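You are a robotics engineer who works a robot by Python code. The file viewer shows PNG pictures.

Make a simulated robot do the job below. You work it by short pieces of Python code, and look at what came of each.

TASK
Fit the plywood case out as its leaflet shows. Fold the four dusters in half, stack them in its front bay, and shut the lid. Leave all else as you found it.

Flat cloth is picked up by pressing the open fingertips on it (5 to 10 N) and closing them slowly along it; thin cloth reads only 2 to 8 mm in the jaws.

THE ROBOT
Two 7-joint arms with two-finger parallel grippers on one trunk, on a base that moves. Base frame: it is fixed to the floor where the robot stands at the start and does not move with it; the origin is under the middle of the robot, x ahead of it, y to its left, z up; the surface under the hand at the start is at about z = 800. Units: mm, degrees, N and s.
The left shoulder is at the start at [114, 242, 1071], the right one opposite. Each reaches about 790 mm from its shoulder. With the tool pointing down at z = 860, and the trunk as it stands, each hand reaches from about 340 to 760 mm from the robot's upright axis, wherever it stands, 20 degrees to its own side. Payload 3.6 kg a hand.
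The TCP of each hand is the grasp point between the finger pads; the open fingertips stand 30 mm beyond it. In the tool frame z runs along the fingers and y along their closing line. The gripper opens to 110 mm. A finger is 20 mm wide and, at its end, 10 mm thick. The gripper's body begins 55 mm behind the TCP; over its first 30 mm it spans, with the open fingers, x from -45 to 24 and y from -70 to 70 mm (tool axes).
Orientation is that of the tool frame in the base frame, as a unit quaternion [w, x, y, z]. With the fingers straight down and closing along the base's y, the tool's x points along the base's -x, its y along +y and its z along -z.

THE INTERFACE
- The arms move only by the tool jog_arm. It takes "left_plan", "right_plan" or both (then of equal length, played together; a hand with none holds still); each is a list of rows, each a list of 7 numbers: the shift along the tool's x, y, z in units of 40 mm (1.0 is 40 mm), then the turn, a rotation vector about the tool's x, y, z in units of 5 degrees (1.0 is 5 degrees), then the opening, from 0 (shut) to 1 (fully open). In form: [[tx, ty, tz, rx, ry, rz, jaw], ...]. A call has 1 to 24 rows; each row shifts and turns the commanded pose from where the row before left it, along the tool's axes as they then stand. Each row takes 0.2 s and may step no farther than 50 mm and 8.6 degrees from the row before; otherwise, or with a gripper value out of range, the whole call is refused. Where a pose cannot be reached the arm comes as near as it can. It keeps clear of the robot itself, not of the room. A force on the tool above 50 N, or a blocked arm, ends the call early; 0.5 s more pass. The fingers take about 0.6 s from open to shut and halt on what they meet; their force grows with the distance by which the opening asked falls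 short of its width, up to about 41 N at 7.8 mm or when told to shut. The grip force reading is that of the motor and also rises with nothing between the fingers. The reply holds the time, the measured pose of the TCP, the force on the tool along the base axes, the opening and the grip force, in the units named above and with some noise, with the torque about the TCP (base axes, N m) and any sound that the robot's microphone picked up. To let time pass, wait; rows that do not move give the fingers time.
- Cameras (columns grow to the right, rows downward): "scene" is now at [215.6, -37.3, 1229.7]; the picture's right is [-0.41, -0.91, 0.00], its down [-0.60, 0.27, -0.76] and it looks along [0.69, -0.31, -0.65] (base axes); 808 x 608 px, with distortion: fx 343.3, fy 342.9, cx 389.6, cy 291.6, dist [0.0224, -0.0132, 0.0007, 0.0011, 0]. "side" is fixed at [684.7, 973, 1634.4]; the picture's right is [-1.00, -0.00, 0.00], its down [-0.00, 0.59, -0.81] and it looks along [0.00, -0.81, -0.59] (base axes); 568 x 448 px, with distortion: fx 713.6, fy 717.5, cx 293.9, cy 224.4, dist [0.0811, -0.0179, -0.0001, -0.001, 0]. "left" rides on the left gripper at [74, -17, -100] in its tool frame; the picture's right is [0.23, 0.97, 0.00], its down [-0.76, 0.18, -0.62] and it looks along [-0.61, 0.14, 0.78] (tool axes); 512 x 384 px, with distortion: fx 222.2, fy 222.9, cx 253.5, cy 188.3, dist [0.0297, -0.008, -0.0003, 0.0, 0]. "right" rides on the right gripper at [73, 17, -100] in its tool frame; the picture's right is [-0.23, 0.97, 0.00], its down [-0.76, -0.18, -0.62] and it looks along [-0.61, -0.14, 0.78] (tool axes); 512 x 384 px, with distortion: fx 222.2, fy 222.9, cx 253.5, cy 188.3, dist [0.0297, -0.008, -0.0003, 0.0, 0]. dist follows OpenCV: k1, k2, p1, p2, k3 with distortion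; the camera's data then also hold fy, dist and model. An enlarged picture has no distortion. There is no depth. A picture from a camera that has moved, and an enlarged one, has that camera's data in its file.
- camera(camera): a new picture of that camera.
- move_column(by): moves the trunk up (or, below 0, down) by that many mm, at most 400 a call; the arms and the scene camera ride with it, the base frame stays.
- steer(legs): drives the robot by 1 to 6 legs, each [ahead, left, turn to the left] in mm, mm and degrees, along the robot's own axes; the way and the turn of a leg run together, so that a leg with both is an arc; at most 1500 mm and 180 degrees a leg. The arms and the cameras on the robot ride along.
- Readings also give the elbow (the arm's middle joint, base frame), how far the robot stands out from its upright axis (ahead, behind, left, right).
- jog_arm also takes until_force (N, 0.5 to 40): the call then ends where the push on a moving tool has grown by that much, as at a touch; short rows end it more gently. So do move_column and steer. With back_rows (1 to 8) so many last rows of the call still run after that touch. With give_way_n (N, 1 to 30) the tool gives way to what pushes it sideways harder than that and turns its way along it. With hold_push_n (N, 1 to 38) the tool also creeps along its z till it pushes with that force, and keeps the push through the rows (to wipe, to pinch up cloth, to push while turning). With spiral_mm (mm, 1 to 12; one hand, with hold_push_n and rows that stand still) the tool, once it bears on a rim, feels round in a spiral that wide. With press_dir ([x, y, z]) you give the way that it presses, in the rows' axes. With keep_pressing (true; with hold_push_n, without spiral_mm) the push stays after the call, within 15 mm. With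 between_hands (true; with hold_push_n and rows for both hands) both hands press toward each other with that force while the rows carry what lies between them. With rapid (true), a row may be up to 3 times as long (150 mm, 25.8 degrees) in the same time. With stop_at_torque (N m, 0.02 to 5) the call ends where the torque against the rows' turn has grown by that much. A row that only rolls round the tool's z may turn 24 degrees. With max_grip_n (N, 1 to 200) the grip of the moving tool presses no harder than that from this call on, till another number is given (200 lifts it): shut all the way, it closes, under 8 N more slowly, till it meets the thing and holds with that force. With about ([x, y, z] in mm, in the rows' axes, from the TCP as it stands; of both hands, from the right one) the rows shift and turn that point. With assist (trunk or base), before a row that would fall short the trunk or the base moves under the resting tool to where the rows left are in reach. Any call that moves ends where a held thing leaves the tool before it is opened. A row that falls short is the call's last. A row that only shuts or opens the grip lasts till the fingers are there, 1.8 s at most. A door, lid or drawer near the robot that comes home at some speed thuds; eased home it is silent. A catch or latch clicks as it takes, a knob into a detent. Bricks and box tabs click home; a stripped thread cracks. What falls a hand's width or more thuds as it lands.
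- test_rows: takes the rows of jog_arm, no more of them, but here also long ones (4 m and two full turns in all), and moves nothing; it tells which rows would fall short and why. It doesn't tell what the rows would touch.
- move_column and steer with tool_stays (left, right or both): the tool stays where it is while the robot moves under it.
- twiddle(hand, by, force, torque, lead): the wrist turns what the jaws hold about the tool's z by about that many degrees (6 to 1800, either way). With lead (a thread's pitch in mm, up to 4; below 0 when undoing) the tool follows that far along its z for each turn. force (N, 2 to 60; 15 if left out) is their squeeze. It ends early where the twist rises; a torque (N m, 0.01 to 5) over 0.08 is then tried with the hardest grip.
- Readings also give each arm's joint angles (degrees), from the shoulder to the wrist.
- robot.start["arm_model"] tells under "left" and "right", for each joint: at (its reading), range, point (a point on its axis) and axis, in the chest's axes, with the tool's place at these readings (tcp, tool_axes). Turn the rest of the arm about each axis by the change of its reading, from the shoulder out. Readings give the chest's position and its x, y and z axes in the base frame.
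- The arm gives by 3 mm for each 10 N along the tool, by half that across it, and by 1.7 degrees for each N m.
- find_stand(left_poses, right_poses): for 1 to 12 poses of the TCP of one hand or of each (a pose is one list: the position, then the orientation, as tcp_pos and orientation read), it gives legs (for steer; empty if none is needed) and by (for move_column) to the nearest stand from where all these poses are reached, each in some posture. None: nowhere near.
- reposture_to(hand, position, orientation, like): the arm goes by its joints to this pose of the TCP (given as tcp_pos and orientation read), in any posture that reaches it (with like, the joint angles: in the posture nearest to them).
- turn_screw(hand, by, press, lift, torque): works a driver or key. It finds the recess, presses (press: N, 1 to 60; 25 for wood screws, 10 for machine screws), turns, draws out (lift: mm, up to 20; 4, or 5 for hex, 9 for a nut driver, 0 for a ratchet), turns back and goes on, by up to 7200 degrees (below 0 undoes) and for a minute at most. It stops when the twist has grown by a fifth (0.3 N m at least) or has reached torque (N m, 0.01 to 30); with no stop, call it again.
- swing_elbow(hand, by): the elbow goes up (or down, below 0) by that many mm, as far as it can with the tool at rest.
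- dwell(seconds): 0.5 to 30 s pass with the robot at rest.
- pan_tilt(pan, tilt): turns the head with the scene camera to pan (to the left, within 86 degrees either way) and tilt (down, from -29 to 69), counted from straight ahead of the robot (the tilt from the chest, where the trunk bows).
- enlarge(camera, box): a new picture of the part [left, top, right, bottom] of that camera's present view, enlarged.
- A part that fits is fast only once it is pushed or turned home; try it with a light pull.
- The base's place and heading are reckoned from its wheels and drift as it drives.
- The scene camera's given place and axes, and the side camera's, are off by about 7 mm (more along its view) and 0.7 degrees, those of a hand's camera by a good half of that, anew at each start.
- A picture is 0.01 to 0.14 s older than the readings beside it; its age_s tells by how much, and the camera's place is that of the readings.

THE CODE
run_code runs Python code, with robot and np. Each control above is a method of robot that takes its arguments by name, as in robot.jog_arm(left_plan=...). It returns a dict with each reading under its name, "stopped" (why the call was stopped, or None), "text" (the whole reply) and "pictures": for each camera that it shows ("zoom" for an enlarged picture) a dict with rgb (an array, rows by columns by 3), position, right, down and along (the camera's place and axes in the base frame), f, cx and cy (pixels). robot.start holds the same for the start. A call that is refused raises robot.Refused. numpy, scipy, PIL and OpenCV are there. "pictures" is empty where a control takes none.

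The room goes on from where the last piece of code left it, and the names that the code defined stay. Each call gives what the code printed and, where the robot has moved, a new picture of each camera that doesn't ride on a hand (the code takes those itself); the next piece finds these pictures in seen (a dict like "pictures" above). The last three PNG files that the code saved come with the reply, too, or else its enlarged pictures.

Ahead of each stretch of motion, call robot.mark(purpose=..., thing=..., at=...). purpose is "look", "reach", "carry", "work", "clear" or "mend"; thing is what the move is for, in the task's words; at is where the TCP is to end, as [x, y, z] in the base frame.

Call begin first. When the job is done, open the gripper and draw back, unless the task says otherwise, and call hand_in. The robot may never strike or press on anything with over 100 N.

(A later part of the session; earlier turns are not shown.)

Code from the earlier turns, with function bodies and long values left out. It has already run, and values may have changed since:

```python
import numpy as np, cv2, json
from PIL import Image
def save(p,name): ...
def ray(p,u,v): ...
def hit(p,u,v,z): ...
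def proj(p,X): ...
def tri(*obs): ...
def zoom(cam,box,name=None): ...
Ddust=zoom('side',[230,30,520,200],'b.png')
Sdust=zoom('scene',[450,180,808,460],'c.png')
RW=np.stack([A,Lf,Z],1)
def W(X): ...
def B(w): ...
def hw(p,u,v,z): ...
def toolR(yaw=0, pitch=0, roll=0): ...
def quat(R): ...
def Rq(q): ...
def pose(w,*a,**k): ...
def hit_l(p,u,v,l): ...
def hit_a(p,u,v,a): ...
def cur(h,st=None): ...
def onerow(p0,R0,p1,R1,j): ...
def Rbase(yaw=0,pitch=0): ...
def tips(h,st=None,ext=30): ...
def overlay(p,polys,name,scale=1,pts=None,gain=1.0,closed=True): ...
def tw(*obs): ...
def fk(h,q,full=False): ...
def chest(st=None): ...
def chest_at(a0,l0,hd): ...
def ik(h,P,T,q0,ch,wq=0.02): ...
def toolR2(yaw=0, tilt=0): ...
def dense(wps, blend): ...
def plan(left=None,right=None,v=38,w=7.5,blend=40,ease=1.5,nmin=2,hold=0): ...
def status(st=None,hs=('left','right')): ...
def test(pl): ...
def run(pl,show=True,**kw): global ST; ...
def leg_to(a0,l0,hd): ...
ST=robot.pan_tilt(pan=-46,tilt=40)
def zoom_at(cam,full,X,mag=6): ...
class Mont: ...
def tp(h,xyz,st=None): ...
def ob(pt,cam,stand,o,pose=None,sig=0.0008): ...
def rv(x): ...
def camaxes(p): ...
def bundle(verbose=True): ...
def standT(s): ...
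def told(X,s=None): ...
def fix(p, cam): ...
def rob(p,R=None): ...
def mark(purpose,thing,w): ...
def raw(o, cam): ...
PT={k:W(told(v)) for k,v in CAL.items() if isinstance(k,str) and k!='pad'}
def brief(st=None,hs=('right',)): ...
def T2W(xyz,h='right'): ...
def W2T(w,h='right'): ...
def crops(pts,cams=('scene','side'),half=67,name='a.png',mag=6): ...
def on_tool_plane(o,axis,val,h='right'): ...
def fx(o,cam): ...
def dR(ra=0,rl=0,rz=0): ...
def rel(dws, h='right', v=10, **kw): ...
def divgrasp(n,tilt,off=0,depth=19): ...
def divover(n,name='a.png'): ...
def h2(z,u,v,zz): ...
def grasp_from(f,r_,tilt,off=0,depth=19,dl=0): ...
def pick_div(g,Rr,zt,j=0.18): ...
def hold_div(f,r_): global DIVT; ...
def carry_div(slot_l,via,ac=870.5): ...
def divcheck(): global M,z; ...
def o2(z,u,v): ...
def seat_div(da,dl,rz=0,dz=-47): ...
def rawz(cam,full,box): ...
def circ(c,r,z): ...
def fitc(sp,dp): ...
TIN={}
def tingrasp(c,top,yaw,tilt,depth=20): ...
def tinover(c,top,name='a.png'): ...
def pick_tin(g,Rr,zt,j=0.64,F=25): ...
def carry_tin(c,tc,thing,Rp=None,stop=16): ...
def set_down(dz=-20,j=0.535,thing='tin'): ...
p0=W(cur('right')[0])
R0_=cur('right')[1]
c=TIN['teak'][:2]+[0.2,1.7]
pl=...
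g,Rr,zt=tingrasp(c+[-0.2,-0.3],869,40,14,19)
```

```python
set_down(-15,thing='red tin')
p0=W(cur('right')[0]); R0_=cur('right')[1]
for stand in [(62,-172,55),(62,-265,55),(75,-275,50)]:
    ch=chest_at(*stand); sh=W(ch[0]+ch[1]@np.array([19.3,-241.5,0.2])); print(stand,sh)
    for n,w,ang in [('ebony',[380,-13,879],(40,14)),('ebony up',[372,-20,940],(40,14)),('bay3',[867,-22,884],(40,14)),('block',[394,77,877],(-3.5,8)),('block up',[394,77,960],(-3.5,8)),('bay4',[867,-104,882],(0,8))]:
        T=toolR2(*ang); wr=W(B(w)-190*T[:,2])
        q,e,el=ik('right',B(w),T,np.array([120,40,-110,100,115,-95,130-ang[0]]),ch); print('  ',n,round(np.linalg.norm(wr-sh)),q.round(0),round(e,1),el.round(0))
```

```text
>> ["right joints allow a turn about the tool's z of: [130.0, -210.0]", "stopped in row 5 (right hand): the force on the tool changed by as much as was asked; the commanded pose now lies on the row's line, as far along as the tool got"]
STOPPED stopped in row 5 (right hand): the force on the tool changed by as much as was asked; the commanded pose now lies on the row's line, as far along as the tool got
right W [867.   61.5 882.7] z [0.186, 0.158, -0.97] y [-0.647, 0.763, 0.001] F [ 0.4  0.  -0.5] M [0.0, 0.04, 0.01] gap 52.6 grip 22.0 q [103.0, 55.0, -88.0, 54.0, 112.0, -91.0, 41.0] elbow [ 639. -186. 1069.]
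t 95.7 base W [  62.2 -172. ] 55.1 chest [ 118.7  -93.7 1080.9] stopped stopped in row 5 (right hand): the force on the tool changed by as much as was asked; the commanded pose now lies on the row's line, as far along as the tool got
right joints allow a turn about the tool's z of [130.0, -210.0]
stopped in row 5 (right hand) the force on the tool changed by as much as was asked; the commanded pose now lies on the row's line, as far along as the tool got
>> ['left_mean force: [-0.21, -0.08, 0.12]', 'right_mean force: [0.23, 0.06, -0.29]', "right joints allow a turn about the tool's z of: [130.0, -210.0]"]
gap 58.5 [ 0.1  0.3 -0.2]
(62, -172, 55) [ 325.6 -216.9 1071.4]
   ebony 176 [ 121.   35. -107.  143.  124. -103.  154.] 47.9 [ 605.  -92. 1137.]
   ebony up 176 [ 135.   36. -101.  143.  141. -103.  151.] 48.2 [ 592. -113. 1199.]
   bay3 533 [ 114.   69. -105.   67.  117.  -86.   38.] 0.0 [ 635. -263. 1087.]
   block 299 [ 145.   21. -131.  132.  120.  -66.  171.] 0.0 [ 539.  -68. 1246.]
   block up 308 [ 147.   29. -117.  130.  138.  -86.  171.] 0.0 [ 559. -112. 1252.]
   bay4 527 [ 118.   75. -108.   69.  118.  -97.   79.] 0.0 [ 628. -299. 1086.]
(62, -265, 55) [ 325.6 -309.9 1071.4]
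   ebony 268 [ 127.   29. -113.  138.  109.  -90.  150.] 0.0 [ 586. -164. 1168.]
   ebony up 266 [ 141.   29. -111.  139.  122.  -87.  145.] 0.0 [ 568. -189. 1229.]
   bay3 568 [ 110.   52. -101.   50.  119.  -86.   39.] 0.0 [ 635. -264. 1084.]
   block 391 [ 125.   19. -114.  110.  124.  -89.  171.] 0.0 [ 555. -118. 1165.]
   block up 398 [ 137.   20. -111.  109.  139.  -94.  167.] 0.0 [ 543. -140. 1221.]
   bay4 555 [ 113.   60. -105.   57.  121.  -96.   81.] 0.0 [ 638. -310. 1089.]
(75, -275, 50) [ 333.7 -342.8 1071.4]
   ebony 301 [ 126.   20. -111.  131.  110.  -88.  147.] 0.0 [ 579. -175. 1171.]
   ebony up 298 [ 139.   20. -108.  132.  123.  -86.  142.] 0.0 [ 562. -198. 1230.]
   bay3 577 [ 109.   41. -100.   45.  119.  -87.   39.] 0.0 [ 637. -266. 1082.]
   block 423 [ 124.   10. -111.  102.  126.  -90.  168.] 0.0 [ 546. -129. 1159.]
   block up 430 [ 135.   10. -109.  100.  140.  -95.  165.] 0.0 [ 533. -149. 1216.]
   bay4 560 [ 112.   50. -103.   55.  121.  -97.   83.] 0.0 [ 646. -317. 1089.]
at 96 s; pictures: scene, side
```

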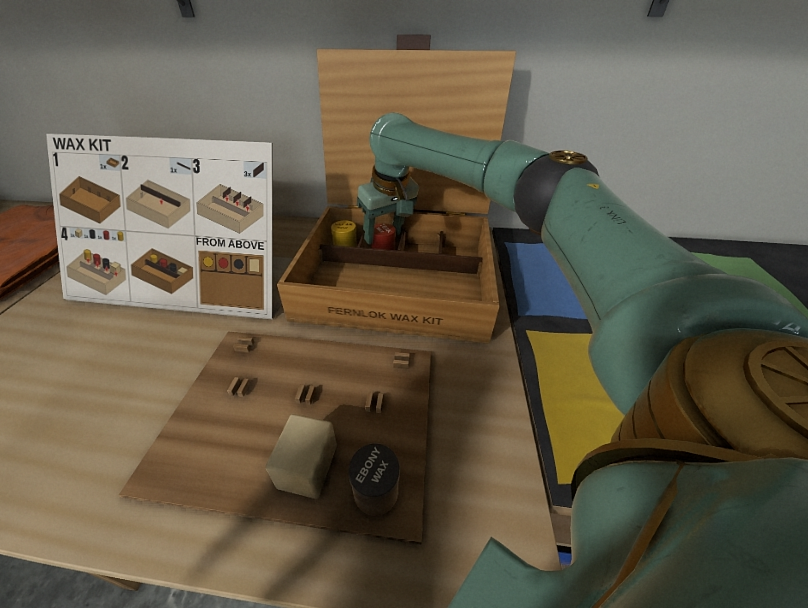

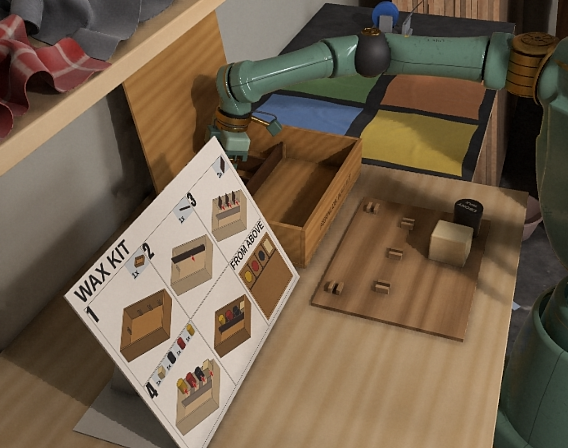

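```python
pl=plan(right=[(B(p0+[-2,-1,48]),R0_),(B([810,62,955]),R0_,0.55),(B([470,78,955]),R0_,0.67)],v=38,blend=[18,40],ease=3)
if test(pl):
    mark('reach','black tin',[380,-13,879]); run(pl)
    lg=leg_to(62,-270,55); print(lg)
    ST=robot.steer(legs=[lg]); status()
ST5=ST
M=crops({'FL':PT['FL'],'FR':PT['FR'],'RR':PT['RR'],'RL':PT['RL']},cams=('scene',))
```

```text
15 rows: every row is in reach
>> ["right joints allow a turn about the tool's z of: [60.0, -340.0]"]
right W [470.   77.5 954.1] z [0.188, 0.157, -0.969] y [-0.643, 0.766, -0.001] F [-0.   0.3 -0.4] M [-0.01, -0.0, -0.01] gap 71.8 grip 0.1 q [125.0, 50.0, -98.0, 134.0, 125.0, -108.0, 133.0] elbow [ 629. -167. 1147.]
t 99.6 base W [  62.2 -172. ] 55.1 chest [ 118.6  -93.6 1080.7] stopped None
right joints allow a turn about the tool's z of [60.0, -340.0]
[-80.38473497219158, -55.98081756464747, -0.10000000000000014]
left W [  83.9  179.8 1059. ] z [0.004, -0.006, -1.0] y [0.256, 0.967, -0.004] F [-0.2 -0.1  0. ] M [0.01, -0.03, -0.01] gap 54.2 grip 0.0 q [156.0, 58.0, -111.0, 128.0, 163.0, -114.0, 34.0] elbow [-203.  208. 1215.]
right W [471.5 -19.6 954.1] z [0.188, 0.159, -0.969] y [-0.644, 0.765, 0.001] F [ 0.1  0.3 -0.3] M [-0.0, 0.01, -0.01] gap 71.8 grip 0.0 q [125.0, 50.0, -98.0, 134.0, 125.0, -108.0, 133.0] elbow [ 631. -264. 1147.]
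t 101.3 base W [  63.5 -267.4] 55.3 chest [ 120.6 -190.2 1080.8] stopped None
at 101 s; pictures: scene, side, a.png
```

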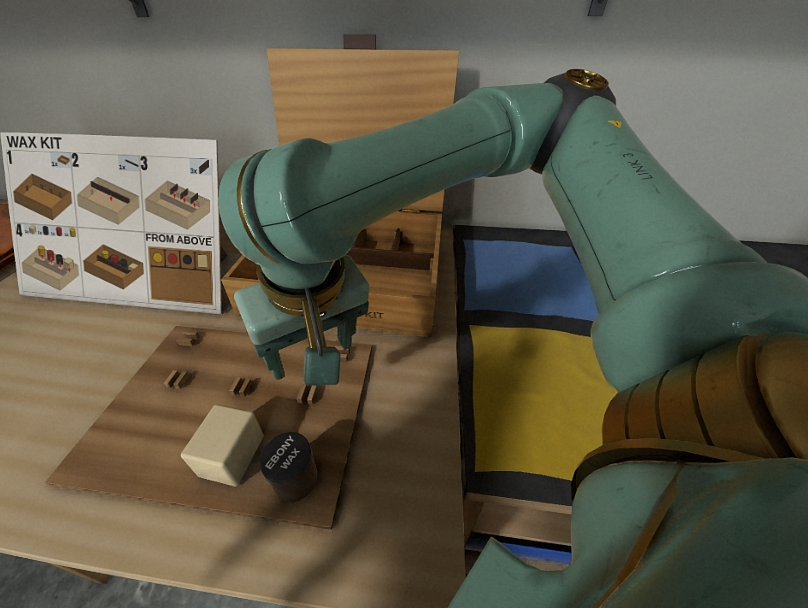

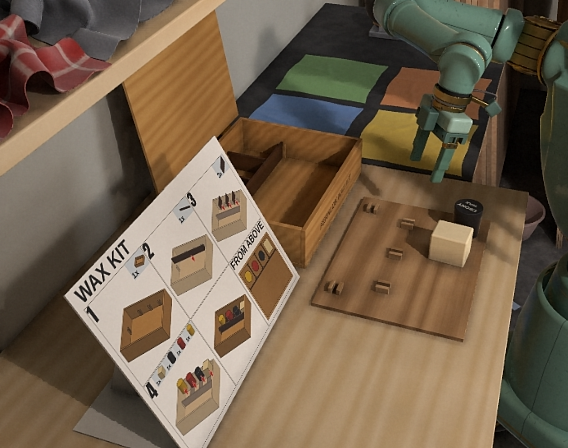

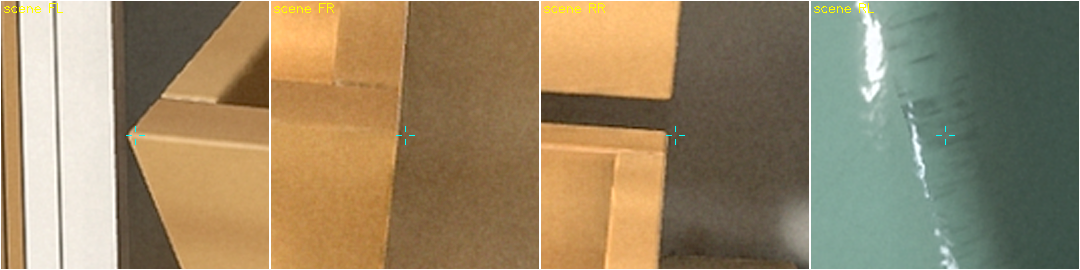

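```python
print(hw(*M(129,133),890.1)-PT['FL'],hw(*M(398,131),890.1)-PT['FR'],hw(*M(667,130),890.1)-PT['RR'])
c=TIN['ebony'][:2]+[0.8,2.2]
g,Rr,zt=tingrasp(c,869.2,40,14,19)
pl=plan(right=[(B(g-zt*60+[25,0,0]),Rr,0.67),(B(g-zt*38),Rr,0.67)],v=30,blend=25,hold=1)
if test(pl): run(pl)
z=tinover(c,869.2)
```

```text
[ 0.3  1.1 -0. ] [0.6 0.9 0. ] [ 1.7  1.5 -0. ]
7 rows: every row is in reach
>> ["right joints allow a turn about the tool's z of: [20.0, -360.0]"]
right W [373.5 -17.  916.3] z [0.185, 0.155, -0.97] y [-0.643, 0.766, -0.0] F [ 0.2  0.2 -0.1] M [0.0, 0.02, 0.0] gap 71.8 grip 0.1 q [124.0, 31.0, -101.0, 139.0, 119.0, -102.0, 154.0] elbow [ 594. -168. 1161.]
t 102.9 base W [  63.5 -267.4] 55.3 chest [ 120.5 -190.6 1080.9] stopped None
right joints allow a turn about the tool's z of [20.0, -360.0]
at 103 s; pictures: scene, side, a.png
```

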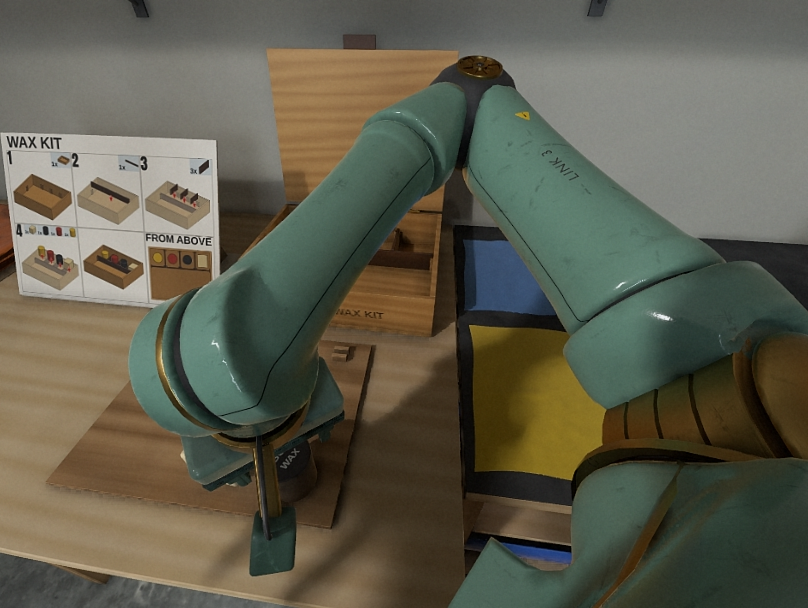

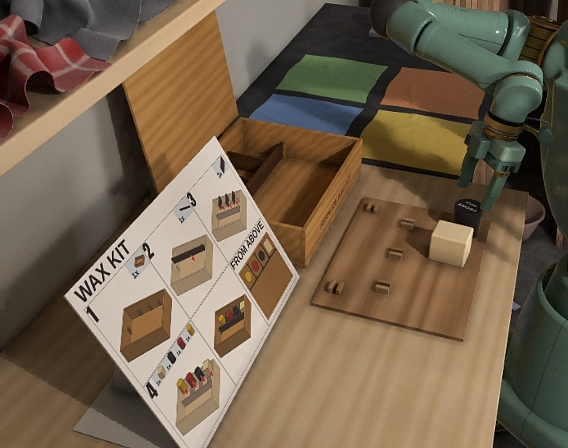

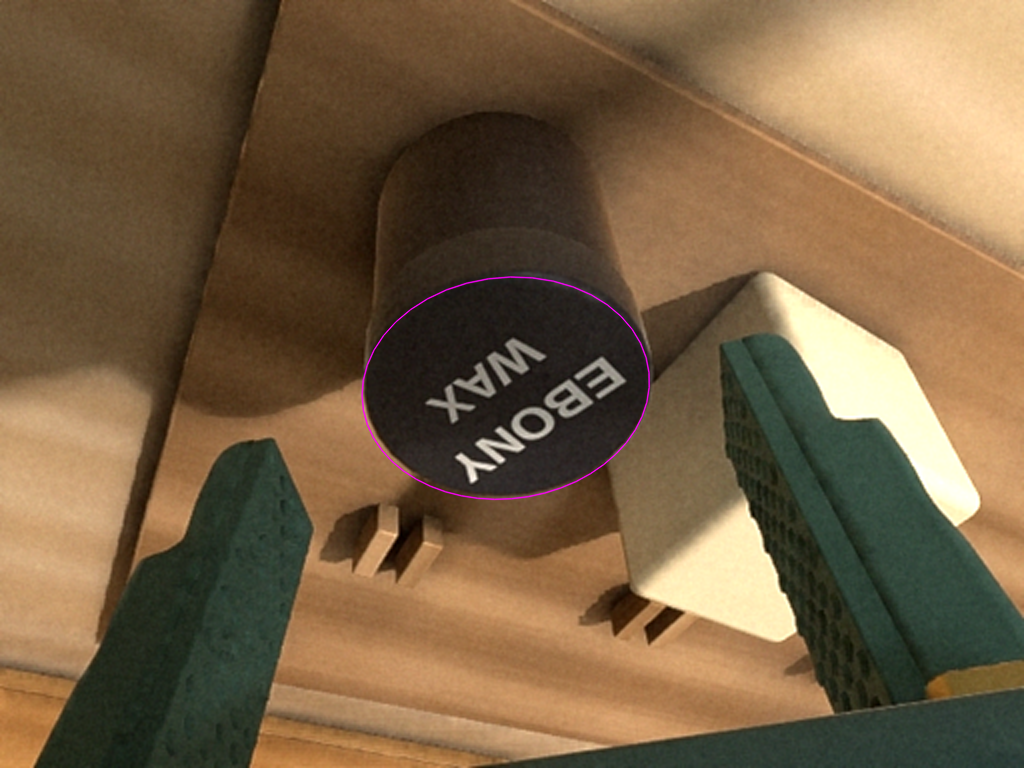

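```python
pick_tin(g,Rr,zt)
if 48<ST['right_finger_gap']<56:
    t=carry_tin(c,(871.3,-18.3),'black tin',stop=10); print(t)
    z=fix(zoom('right',[100,20,420,260]),'right'); overlay(z,[],'a.png',2,gain=1.4)
```

```text
>> ['left_mean force: [-0.25, -0.11, 0.05]', 'right_mean force: [-0.13, -0.53, 1.46]', "right joints allow a turn about the tool's z of: [20.0, -350.0]"]
right W [381.1 -10.9 879.5] z [0.183, 0.154, -0.971] y [-0.643, 0.766, -0.0] F [-0.6  0.8  1.2] M [0.05, -0.05, 0.02] gap 52.6 grip 23.9 q [117.0, 31.0, -104.0, 138.0, 111.0, -102.0, 154.0] elbow [ 601. -163. 1126.]
t 105.2 base W [  63.5 -267.4] 55.3 chest [ 120.5 -190.5 1080.6] stopped None
left_mean force [-0.25, -0.11, 0.05]
right_mean force [-0.13, -0.53, 1.46]
right joints allow a turn about the tool's z of [20.0, -350.0]
23 rows: every row is in reach
>> ["right joints allow a turn about the tool's z of: [130.0, -210.0]"]
right W [867.7 -21.9 894.3] z [0.185, 0.155, -0.97] y [-0.645, 0.764, -0.001] F [ 0.   0.  -1.5] M [0.0, -0.01, 0.01] gap 52.6 grip 24.7 q [102.0, 52.0, -83.0, 51.0, 111.0, -94.0, 43.0] elbow [ 640. -268. 1069.]
t 110.1 base W [  63.5 -267.4] 55.3 chest [ 120.8 -190.5 1080.8] stopped None
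right joints allow a turn about the tool's z of [130.0, -210.0]
[868.  -21.5 884. ]
at 110 s; pictures: scene, side, a.png
```

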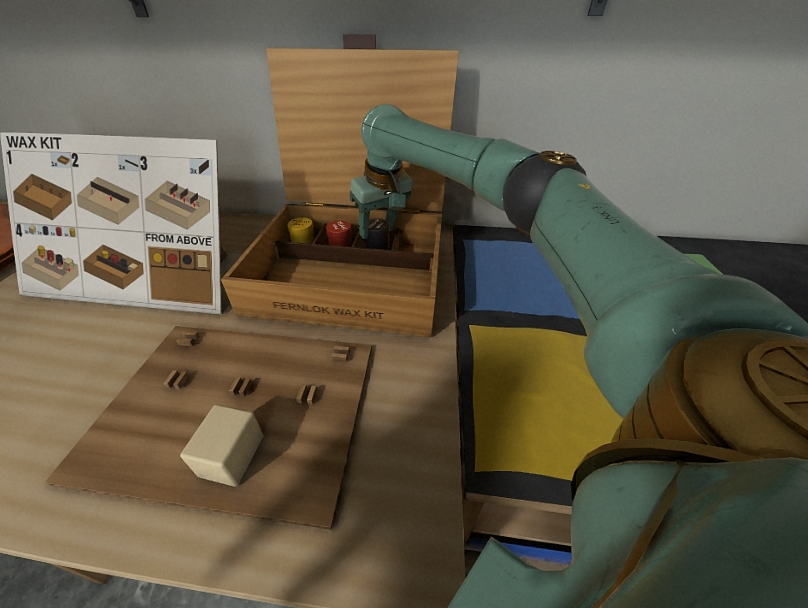

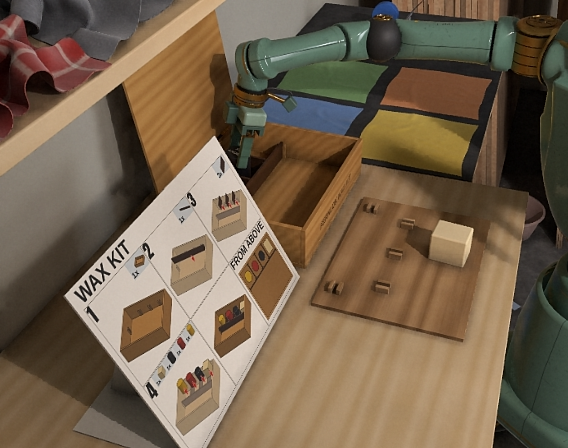

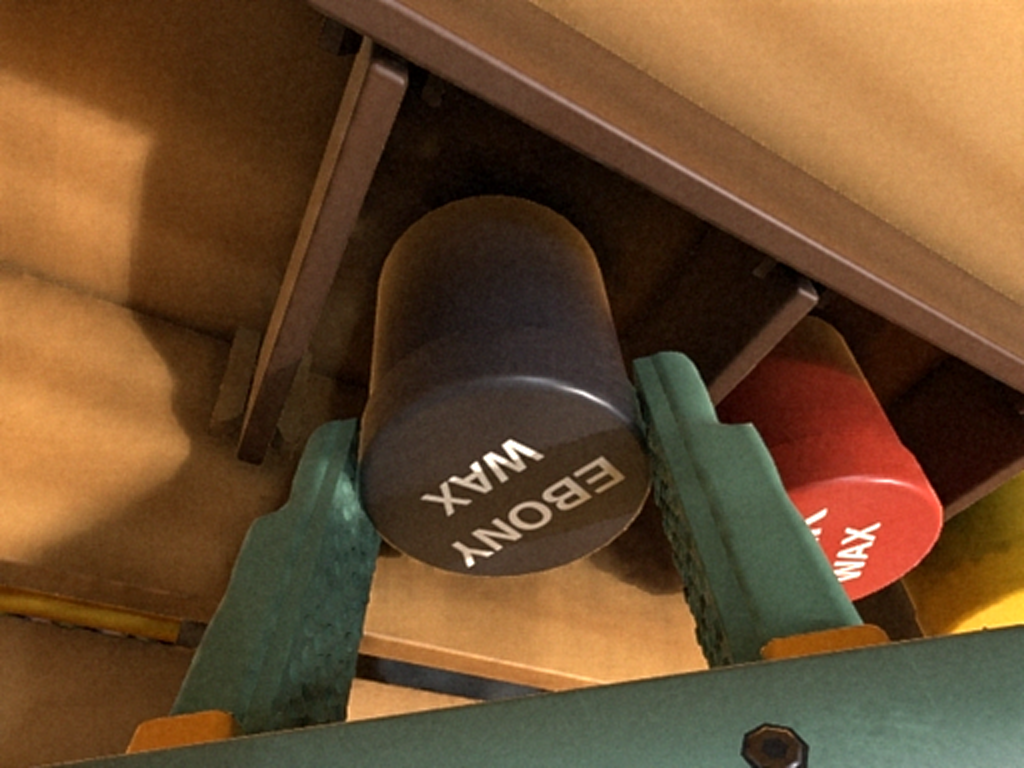

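```python
set_down(-15,thing='black tin')
p0=W(cur('right')[0]); R0_=cur('right')[1]
c=np.array([399.0,79.0])
g,Rr,zt=tingrasp(c,867,-3.3,6,14)
pl=plan(right=[(B(p0+[-2,-1,48]),R0_),(B([810,-12,955]),toolR2(36,13),0.55),(B([460,70,950]),Rr,0.68),(B(g-zt*36),Rr,0.68)],v=38,blend=[18,40,40],ease=3,hold=1)
if ST['right_finger_gap']>55 and test(pl):
    mark('reach','wax block',g); run(pl)
z=fix(zoom('right',[130,20,390,240]),'right')
def rect(c,ha,hl,yaw,zz):
    R=rv([0,0,yaw]); return [B(np.array([c[0],c[1],zz])+R@np.array([sa*ha,sl*hl,0])) for sa,sl in((1,1),(1,-1),(-1,-1),(-1,1))]
overlay(z,[rect(c,32,26.5,-3.3,865),rect(c,32,26.5,-3.3,813)],'a.png',2,gain=1.2)
```

```text
>> ["right joints allow a turn about the tool's z of: [130.0, -210.0]", "stopped in row 5 (right hand): the force on the tool changed by as much as was asked; the commanded pose now lies on the row's line, as far along as the tool got"]
STOPPED stopped in row 5 (right hand): the force on the tool changed by as much as was asked; the commanded pose now lies on the row's line, as far along as the tool got
right W [867.4 -21.6 884.1] z [0.185, 0.155, -0.97] y [-0.645, 0.764, -0.001] F [-0.2  0.2 -0.5] M [0.01, 0.04, 0.0] gap 52.6 grip 24.2 q [101.0, 52.0, -83.0, 52.0, 110.0, -93.0, 42.0] elbow [ 640. -268. 1064.]
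t 111.6 base W [  63.5 -267.4] 55.3 chest [ 120.7 -190.6 1080.7] stopped stopped in row 5 (right hand): the force on the tool changed by as much as was asked; the commanded pose now lies on the row's line, as far along as the tool got
right joints allow a turn about the tool's z of [130.0, -210.0]
stopped in row 5 (right hand) the force on the tool changed by as much as was asked; the commanded pose now lies on the row's line, as far along as the tool got
>> ['left_mean force: [-0.21, 0.03, -0.04]', 'right_mean force: [0.05, 0.05, -0.39]', "right joints allow a turn about the tool's z of: [130.0, -210.0]"]
gap 58.5 [-0.1  0.2 -0.4]
19 rows: every row is in reach
>> ["right joints allow a turn about the tool's z of: [40.0, -360.0]"]
right W [393.   79.5 916.7] z [0.108, -0.005, -0.994] y [0.055, 0.999, 0.001] F [ 0.1  0.  -0.2] M [0.02, 0.01, 0.0] gap 74.5 grip 0.0 q [130.0, 20.0, -112.0, 109.0, 131.0, -90.0, 168.0] elbow [ 554. -128. 1193.]
t 116.1 base W [  63.5 -267.4] 55.3 chest [ 120.6 -190.5 1081.2] stopped None
right joints allow a turn about the tool's z of [40.0, -360.0]
at 116 s; pictures: scene, side, a.png
```

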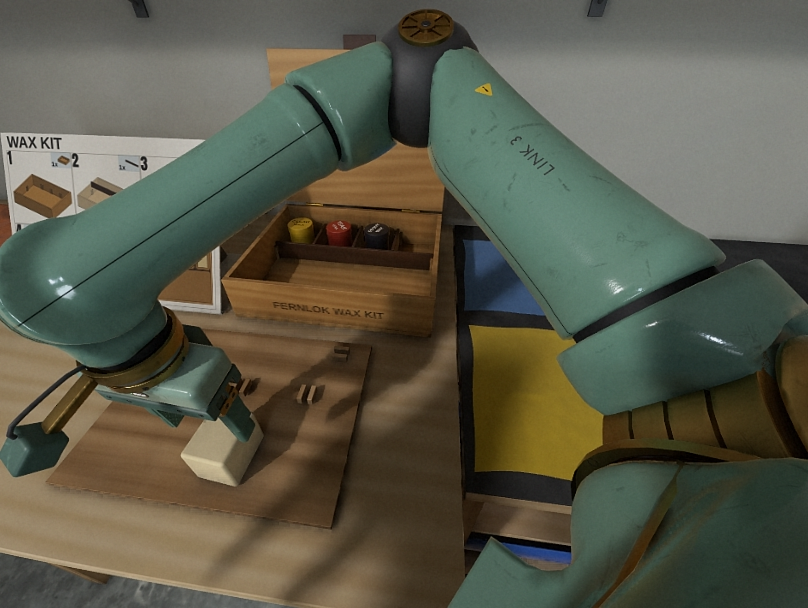

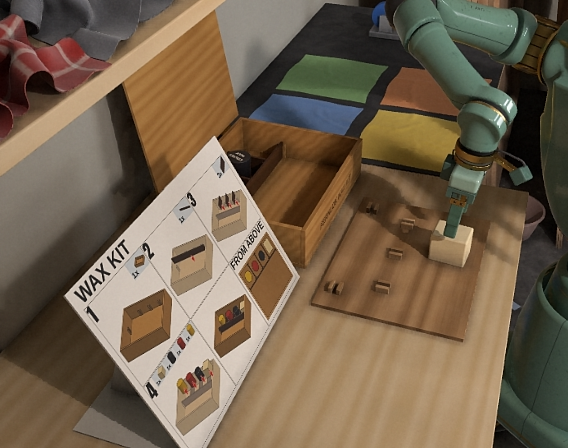

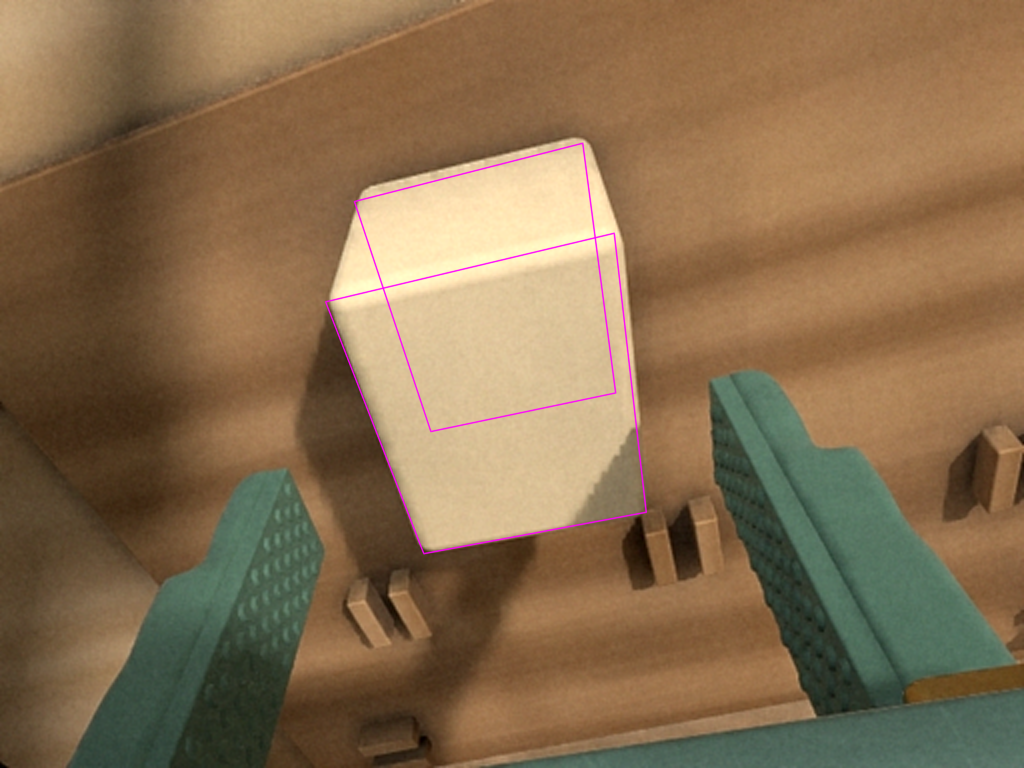

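```python
c=np.array([398.4,79.7])
g,Rr,zt=tingrasp(c,867,-3.9,6,14.5)
pick_tin(g,Rr,zt,0.64,16)
if 47<ST['right_finger_gap']<58:
    t=carry_tin(c,(871.5,-97.0),'wax block',Rp=dR(0,0,3.9)@cur('right')[1],stop=22); print(t)
    z=fix(zoom('right',[100,20,420,260]),'right'); overlay(z,[],'a.png',2,gain=1.4)
    zoom('scene',[360,195,460,285],'b.png')
```

```text
>> ['left_mean force: [-0.21, -0.06, 0.1]', 'right_mean force: [-0.14, 0.16, 0.13]', "right joints allow a turn about the tool's z of: [30.0, -360.0]"]
right W [396.   79.3 882.7] z [0.104, -0.007, -0.995] y [0.069, 0.998, 0.0] F [ 0.   0.2 -0.4] M [-0.02, 0.0, -0.01] gap 53.0 grip 15.4 q [126.0, 19.0, -114.0, 109.0, 126.0, -87.0, 169.0] elbow [ 558. -121. 1173.]
t 118.9 base W [  63.5 -267.4] 55.3 chest [ 120.5 -190.6 1081.3] stopped None
left_mean force [-0.21, -0.06, 0.1]
right_mean force [-0.14, 0.16, 0.13]
right joints allow a turn about the tool's z of [30.0, -360.0]
24 rows: every row is in reach
>> ["right joints allow a turn about the tool's z of: [90.0, -260.0]"]
right W [868.8 -98.4 909.2] z [0.106, -0.001, -0.994] y [0.008, 1.0, -0.0] F [ 0.   0.2 -0.4] M [-0.02, 0.0, 0.0] gap 53.0 grip 15.8 q [116.0, 58.0, -106.0, 54.0, 125.0, -102.0, 82.0] elbow [ 642. -302. 1104.]
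t 123.7 base W [  63.5 -267.4] 55.3 chest [ 120.8 -190.4 1079.9] stopped None
right joints allow a turn about the tool's z of [90.0, -260.0]
[869.1 -97.6 887.2]
at 124 s; pictures: scene, side, a.png, b.png
```

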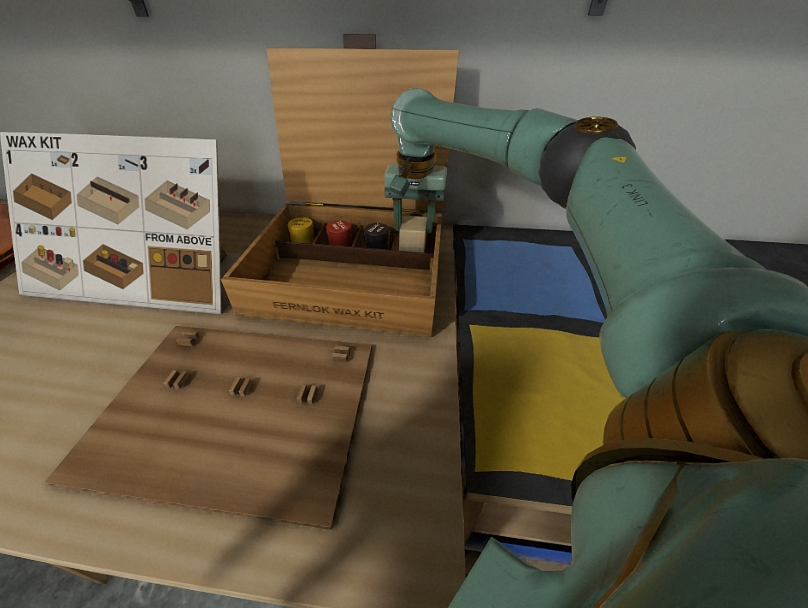

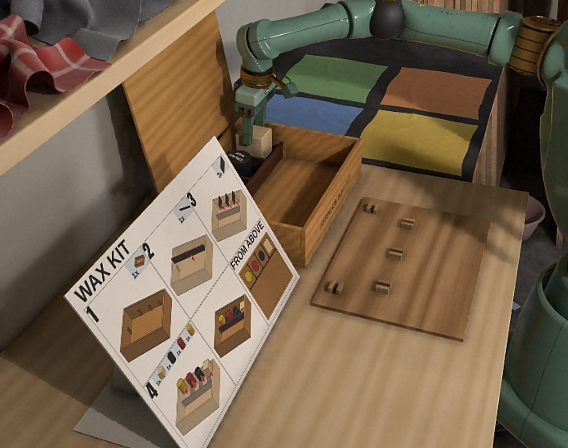

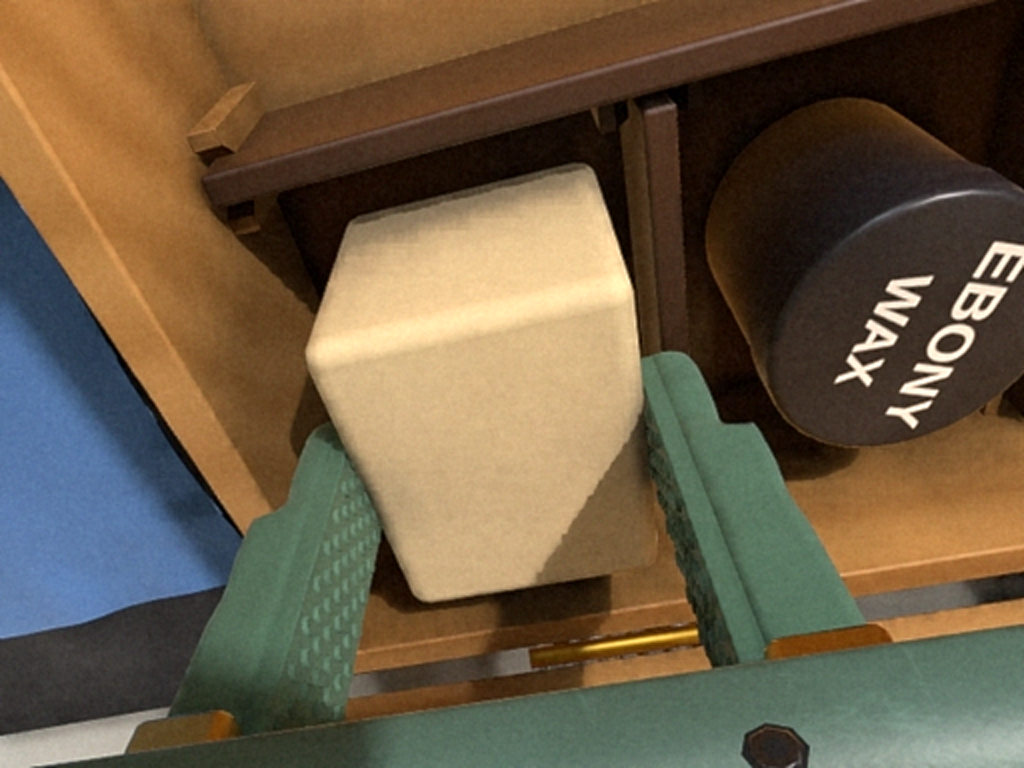

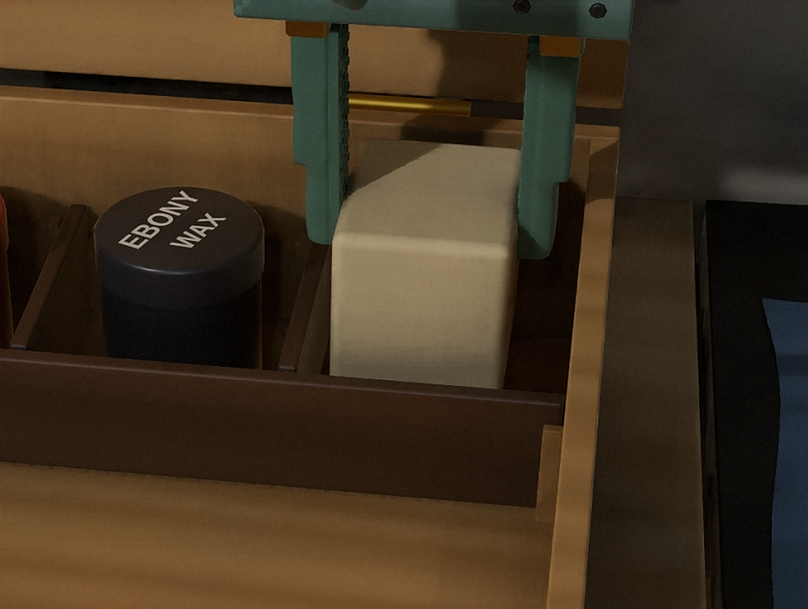

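```python
set_down(-27,thing='wax block')
sd=fix(Sdust,'scene'); R_,t_=standT(1); sd['position']=R_.T@(sd['position']-t_); 
for k in('right','down','along'): sd[k]=R_.T@sd[k]
dd=fix(Ddust,'side')
for n,a_,b_ in [('y nl',(295,533),(454,341)),('y nr',(676,504),(487,243)),('y fr',(431,243),(294,212)),('o fl',(461,238),(295,202)),('o nl',(715,494),(487,232)),('o fr',(722,224),(337,130)),('g nr',(677,199),(311,127)),('g nl',(427,212),(266,199)),('g fr',(497,71),(149,105)),('b nr',(397,216),(263,209))]:
    print(n,tw((sd,*a_),(dd,*b_)))
for n,uv in dict(b_nl=(133,231),b_fl=(65,91),y_fl=(156,258)).items(): print(n,hw(sd,*uv,806))
print('o nr',hw(dd,513,155,806),'b fr',hw(dd,86,181,806),'g fl',hw(dd,91,170,806))
print('bench edge',hw(sd,292,576,806),hw(sd,800,527,806))
```

```text
>> ["right joints allow a turn about the tool's z of: [90.0, -260.0]", "stopped in row 8 (right hand): the force on the tool changed by as much as was asked; the commanded pose now lies on the row's line, as far along as the tool got"]
STOPPED stopped in row 8 (right hand): the force on the tool changed by as much as was asked; the commanded pose now lies on the row's line, as far along as the tool got
right W [868.3 -98.3 886.7] z [0.106, -0.001, -0.994] y [0.008, 1.0, -0.0] F [ 0.1 -0.2 -0.6] M [0.03, 0.02, 0.02] gap 53.0 grip 15.1 q [113.0, 58.0, -106.0, 54.0, 124.0, -98.0, 81.0] elbow [ 643. -301. 1094.]
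t 125.8 base W [  63.5 -267.4] 55.3 chest [ 120.7 -190.5 1079.9] stopped stopped in row 8 (right hand): the force on the tool changed by as much as was asked; the commanded pose now lies on the row's line, as far along as the tool got
right joints allow a turn about the tool's z of [90.0, -260.0]
stopped in row 8 (right hand) the force on the tool changed by as much as was asked; the commanded pose now lies on the row's line, as far along as the tool got
>> ['left_mean force: [-0.24, 0.0, 0.01]', 'right_mean force: [-0.13, 0.0, -0.4]', "right joints allow a turn about the tool's z of: [90.0, -260.0]"]
gap 59.3 [-0.3 -0.  -0.3]
y nl (array([ 427.9, -222.9,  803.9]), [0.6, 0.6])
y nr (array([ 432. , -474.1,  802.1]), [0.5, 0.5])
y fr (array([ 682.3, -471.1,  803.8]), [0.9, 0.9])
o fl (array([ 690.2, -505.4,  801. ]), [0.9, 0.9])
o nl (array([ 437.1, -505.5,  801.4]), [0.3, 0.3])
o fr (array([ 696.8, -761.3,  798.1]), [0.7, 0.7])
g nr (array([ 733. , -748.9,  801.3]), [0.3, 0.3])
g nl (array([ 727.8, -497.2,  802.1]), [0.4, 0.4])
g fr (array([ 986.6, -748.6,  800.7]), [1.5, 1.5])
b nr (array([ 722.3, -464.3,  803.7]), [0.3, 0.3])
b_nl [ 714.9 -212.9  806. ]
b_fl [ 968.1 -213.7  806. ]
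y_fl [ 677.9 -221.3  806. ]
o nr [ 440.4 -743.8  806. ] b fr [ 969.6 -455.6  806. ] g fl [ 976.4 -490.2  806. ]
bench edge [ 400.5 -206.9  806. ] [ 410.  -531.3  806. ]
at 126 s; pictures: scene, side
```

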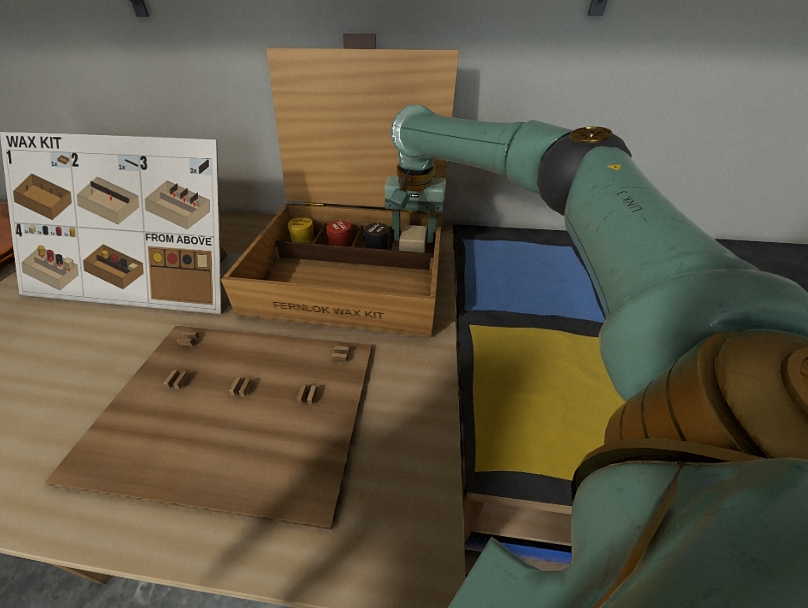

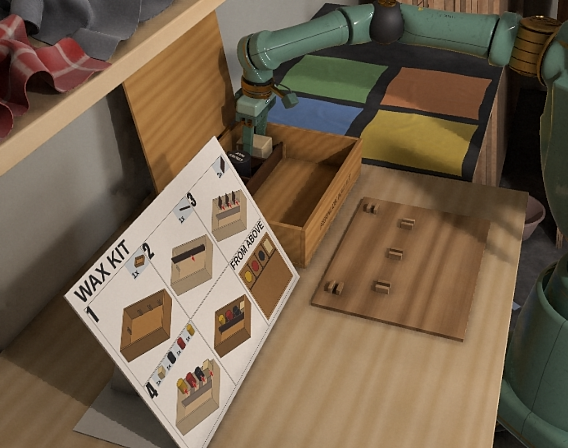

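```python
p0=W(cur('right')[0]); R0_=cur('right')[1]
pL,RL_=cur('left')
pl_end=rob([487,96,975],Rbase(-90)); pr_end=rob([487,-96,975],Rbase(90))
pl=plan(left=[(pL+0.02*(pl_end[0]-pL),RL_,0.5),(pL+0.15*(pl_end[0]-pL),RL_,0.5),(*pl_end,0.45)],
        right=[(B(p0+[-2,0,45]),R0_),(B([790,-85,965]),toolR2(18,4),0.5),(*pr_end,0.45)],v=40,w=8.2,blend=[18,40],ease=2)
if test(pl):
    mark('reach','yellow duster',[555,-443,835]); run(pl,max_grip_n=200)
```

```text
22 rows: every row is in reach
>> ["left joints allow a turn about the tool's z of: [230.0, -190.0]", "right joints allow a turn about the tool's z of: [190.0, -230.0]"]
left W [260.9 186.6 975.8] z [0.005, -0.005, -1.0] y [0.568, 0.823, -0.001] F [-0.4 -0.   0.1] M [0.01, -0.05, -0.01] gap 48.4 grip 0.1 q [129.0, 29.0, -103.0, 106.0, 141.0, -101.0, 15.0] elbow [ -22.  252. 1187.]
right W [420.7  80.1 975.5] z [0.002, -0.0, -1.0] y [-0.574, -0.819, -0.001] F [ 0.2 -0.2 -0.4] M [0.02, 0.02, 0.02] gap 50.3 grip 0.0 q [116.0, 28.0, -87.0, 105.0, 141.0, -117.0, 27.0] elbow [ 592. -151. 1133.]
t 131.8 base W [  63.5 -267.4] 55.3 chest [ 120.5 -190.6 1080.9] stopped None
left joints allow a turn about the tool's z of [230.0, -190.0]
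right joints allow a turn about the tool's z of [190.0, -230.0]
at 132 s; pictures: scene, side
```

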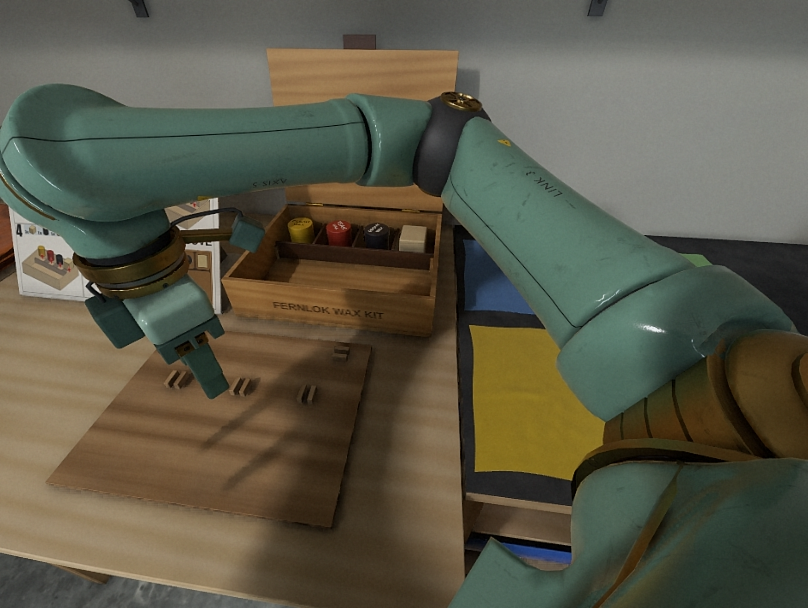

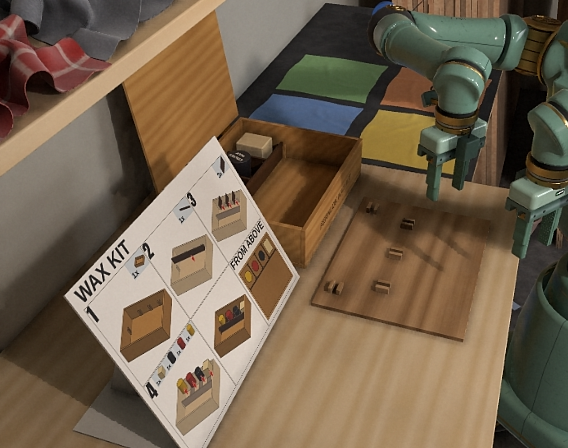

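```python
lg=leg_to(68,-347,0.5); print(lg)
ST=robot.steer(legs=[lg]); 
ST=robot.pan_tilt(pan=0,tilt=42); status()
```

```text
[-34.54935615732261, -75.35537530136678, -54.8]
left W [ 554.4 -246.8  975.6] z [-0.0, -0.007, -1.0] y [1.0, -0.001, -0.0] F [-0.3  0.2  0.2] M [-0.02, -0.04, 0.0] gap 48.4 grip 0.1 q [129.0, 29.0, -103.0, 106.0, 141.0, -101.0, 15.0] elbow [ 447.   23. 1187.]
right W [ 557.3 -438.7  975.1] z [-0.001, -0.002, -1.0] y [-1.0, 0.005, 0.001] F [-0.3  0.2  0. ] M [-0.03, -0.04, 0.02] gap 50.3 grip 0.1 q [116.0, 28.0, -87.0, 105.0, 141.0, -117.0, 27.0] elbow [ 465. -711. 1133.]
t 136.3 base W [  66.  -346.9] 0.0 chest [ 164.2 -345.9 1080.6] stopped None
at 136 s; pictures: scene, side
```

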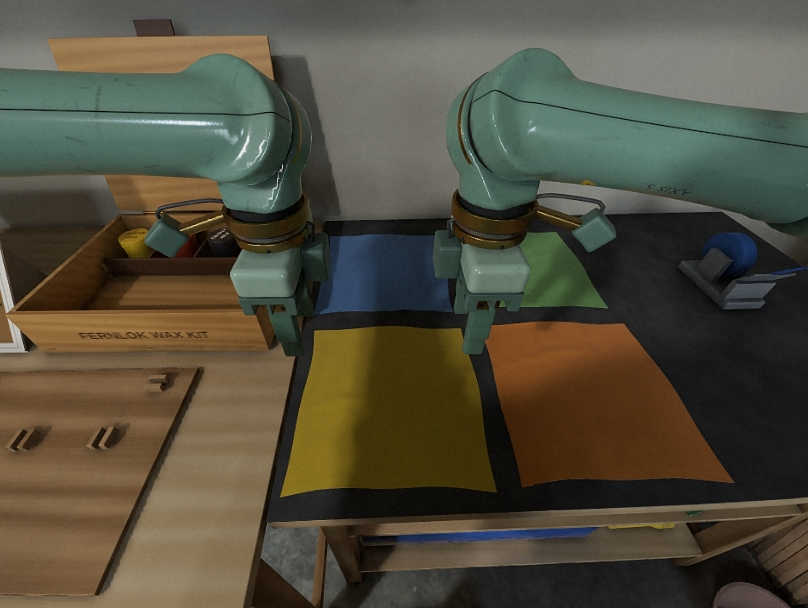

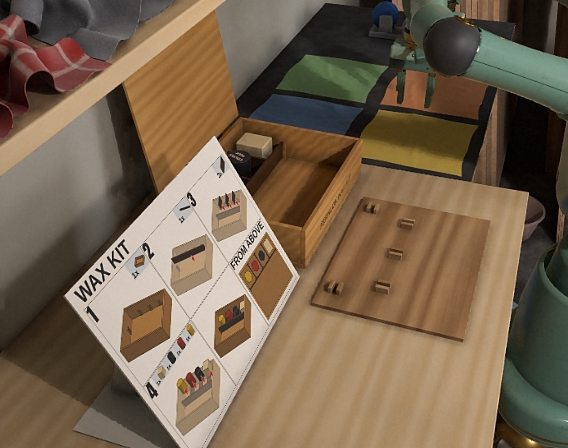

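```python
def topview(p,a0,a1,l0,l1,zz,s=2.0):
    aa=np.arange(a1,a0,-1/s); ll=np.arange(l1,l0,-1/s)
    Lg,Ag=np.meshgrid(ll,aa); Pw=np.stack([Ag.ravel(),Lg.ravel(),np.full(Ag.size,zz)],1)@RW.T
    uv=proj(p,Pw).astype(np.float32).reshape(Ag.shape+(2,))
    return cv2.remap(p['rgb'],uv[...,0],uv[...,1],cv2.INTER_CUBIC),aa,ll
def grid(im,aa,ll,step=50,gain=1.4):
    im=np.ascontiguousarray(np.clip(im.astype(float)*gain,0,255).astype(np.uint8))
    for a in range(int(aa.min()//step+1)*step,int(aa.max())+1,step):
        y=int(np.argmin(abs(aa-a))); cv2.line(im,(0,y),(12,y),(255,255,255),1); cv2.putText(im,str(a),(14,y+4),0,0.4,(255,255,255),1)
        for l in range(int(ll.min()//step+1)*step,int(ll.max())+1,step):
            x=int(np.argmin(abs(ll-l))); cv2.drawMarker(im,(x,y),(255,255,255),cv2.MARKER_CROSS,5)
    for l in range(int(ll.min()//step+1)*step,int(ll.max())+1,step):
        x=int(np.argmin(abs(ll-l))); cv2.putText(im,str(l),(x-14,12),0,0.4,(255,255,255),1)
    return im
def cloth(center,zz=804,name='a.png',p=None):
    p=p or fix(robot.camera(camera='scene')['pictures']['scene'],'scene')
    im,aa,ll=topview(p,center[0]-165,center[0]+165,center[1]-165,center[1]+165,zz)
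    hsv=cv2.cvtColor(cv2.GaussianBlur(im,(5,5),0),cv2.COLOR_RGB2HSV).astype(int); h0=np.median(hsv[300:360,300:360,0]); s0=np.median(hsv[300:360,300:360,1])
    m=((abs(hsv[...,0]-h0)<7)&(hsv[...,1]>0.62*s0)&(hsv[...,2]>28)).astype(np.uint8)
    n,lab=cv2.connectedComponents(cv2.morphologyEx(m,cv2.MORPH_OPEN,np.ones((5,5),np.uint8))); m=(lab==lab[330,330])
    ys,xs=np.nonzero(m); P=np.stack([aa[ys],ll[xs]],1); cs={}
    for k,d in dict(nl=(-1,1),nr=(-1,-1),fl=(1,1),fr=(1,-1)).items(): cs[k]=P[np.argmax(P@np.array(d))]
    print({k:v.tolist() for k,v in cs.items()},'centroid',P.mean(0))
    for dl in (95,50,0,-50,-95):
        x=int(np.argmin(abs(ll-(P.mean(0)[1]+dl)))); y=np.nonzero(m[:,x])[0]; print(dl,'near',aa[y.max()],'far',aa[y.min()],'mid',(aa[y.max()]+aa[y.min()])/2)
    y=int(np.argmin(abs(aa-P.mean(0)[0]))); x=np.nonzero(m[y])[0]; print('left',ll[x.min()],'right',ll[x.max()])
    out=grid(im,aa,ll); cv2.drawContours(out,cv2.findContours(m.astype(np.uint8),cv2.RETR_EXTERNAL,cv2.CHAIN_APPROX_NONE)[0],-1,(255,0,255),1); Image.fromarray(out).save(name)
    return cs
cs=cloth((555,-347))
M=crops({'FL':PT['FL'],'FR':PT['FR']},cams=('scene',),name='b.png')
Lc=fix(robot.camera(camera='left')['pictures']['left'],'left'); Rc=fix(robot.camera(camera='right')['pictures']['right'],'right')
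Image.fromarray(np.hstack([grid(*topview(p,390,720,-512,-182,804,1.5)) for p in (Lc,Rc)])).save('c.png')
```

```text
{'nl': [431.0, -221.5], 'nr': [432.5, -471.0], 'fl': [685.0, -225.0], 'fr': [686.5, -467.0]} centroid [ 561.4 -348.5]
95 near 434.5 far 681.5 mid 558.0
50 near 437.5 far 688.0 mid 562.75
0 near 436.5 far 691.5 mid 564.0
-50 near 438.5 far 687.5 mid 563.0
-95 near 435.0 far 686.0 mid 560.5
left -223.5 right -478.5
at 136 s; pictures: a.png, b.png, c.png
```

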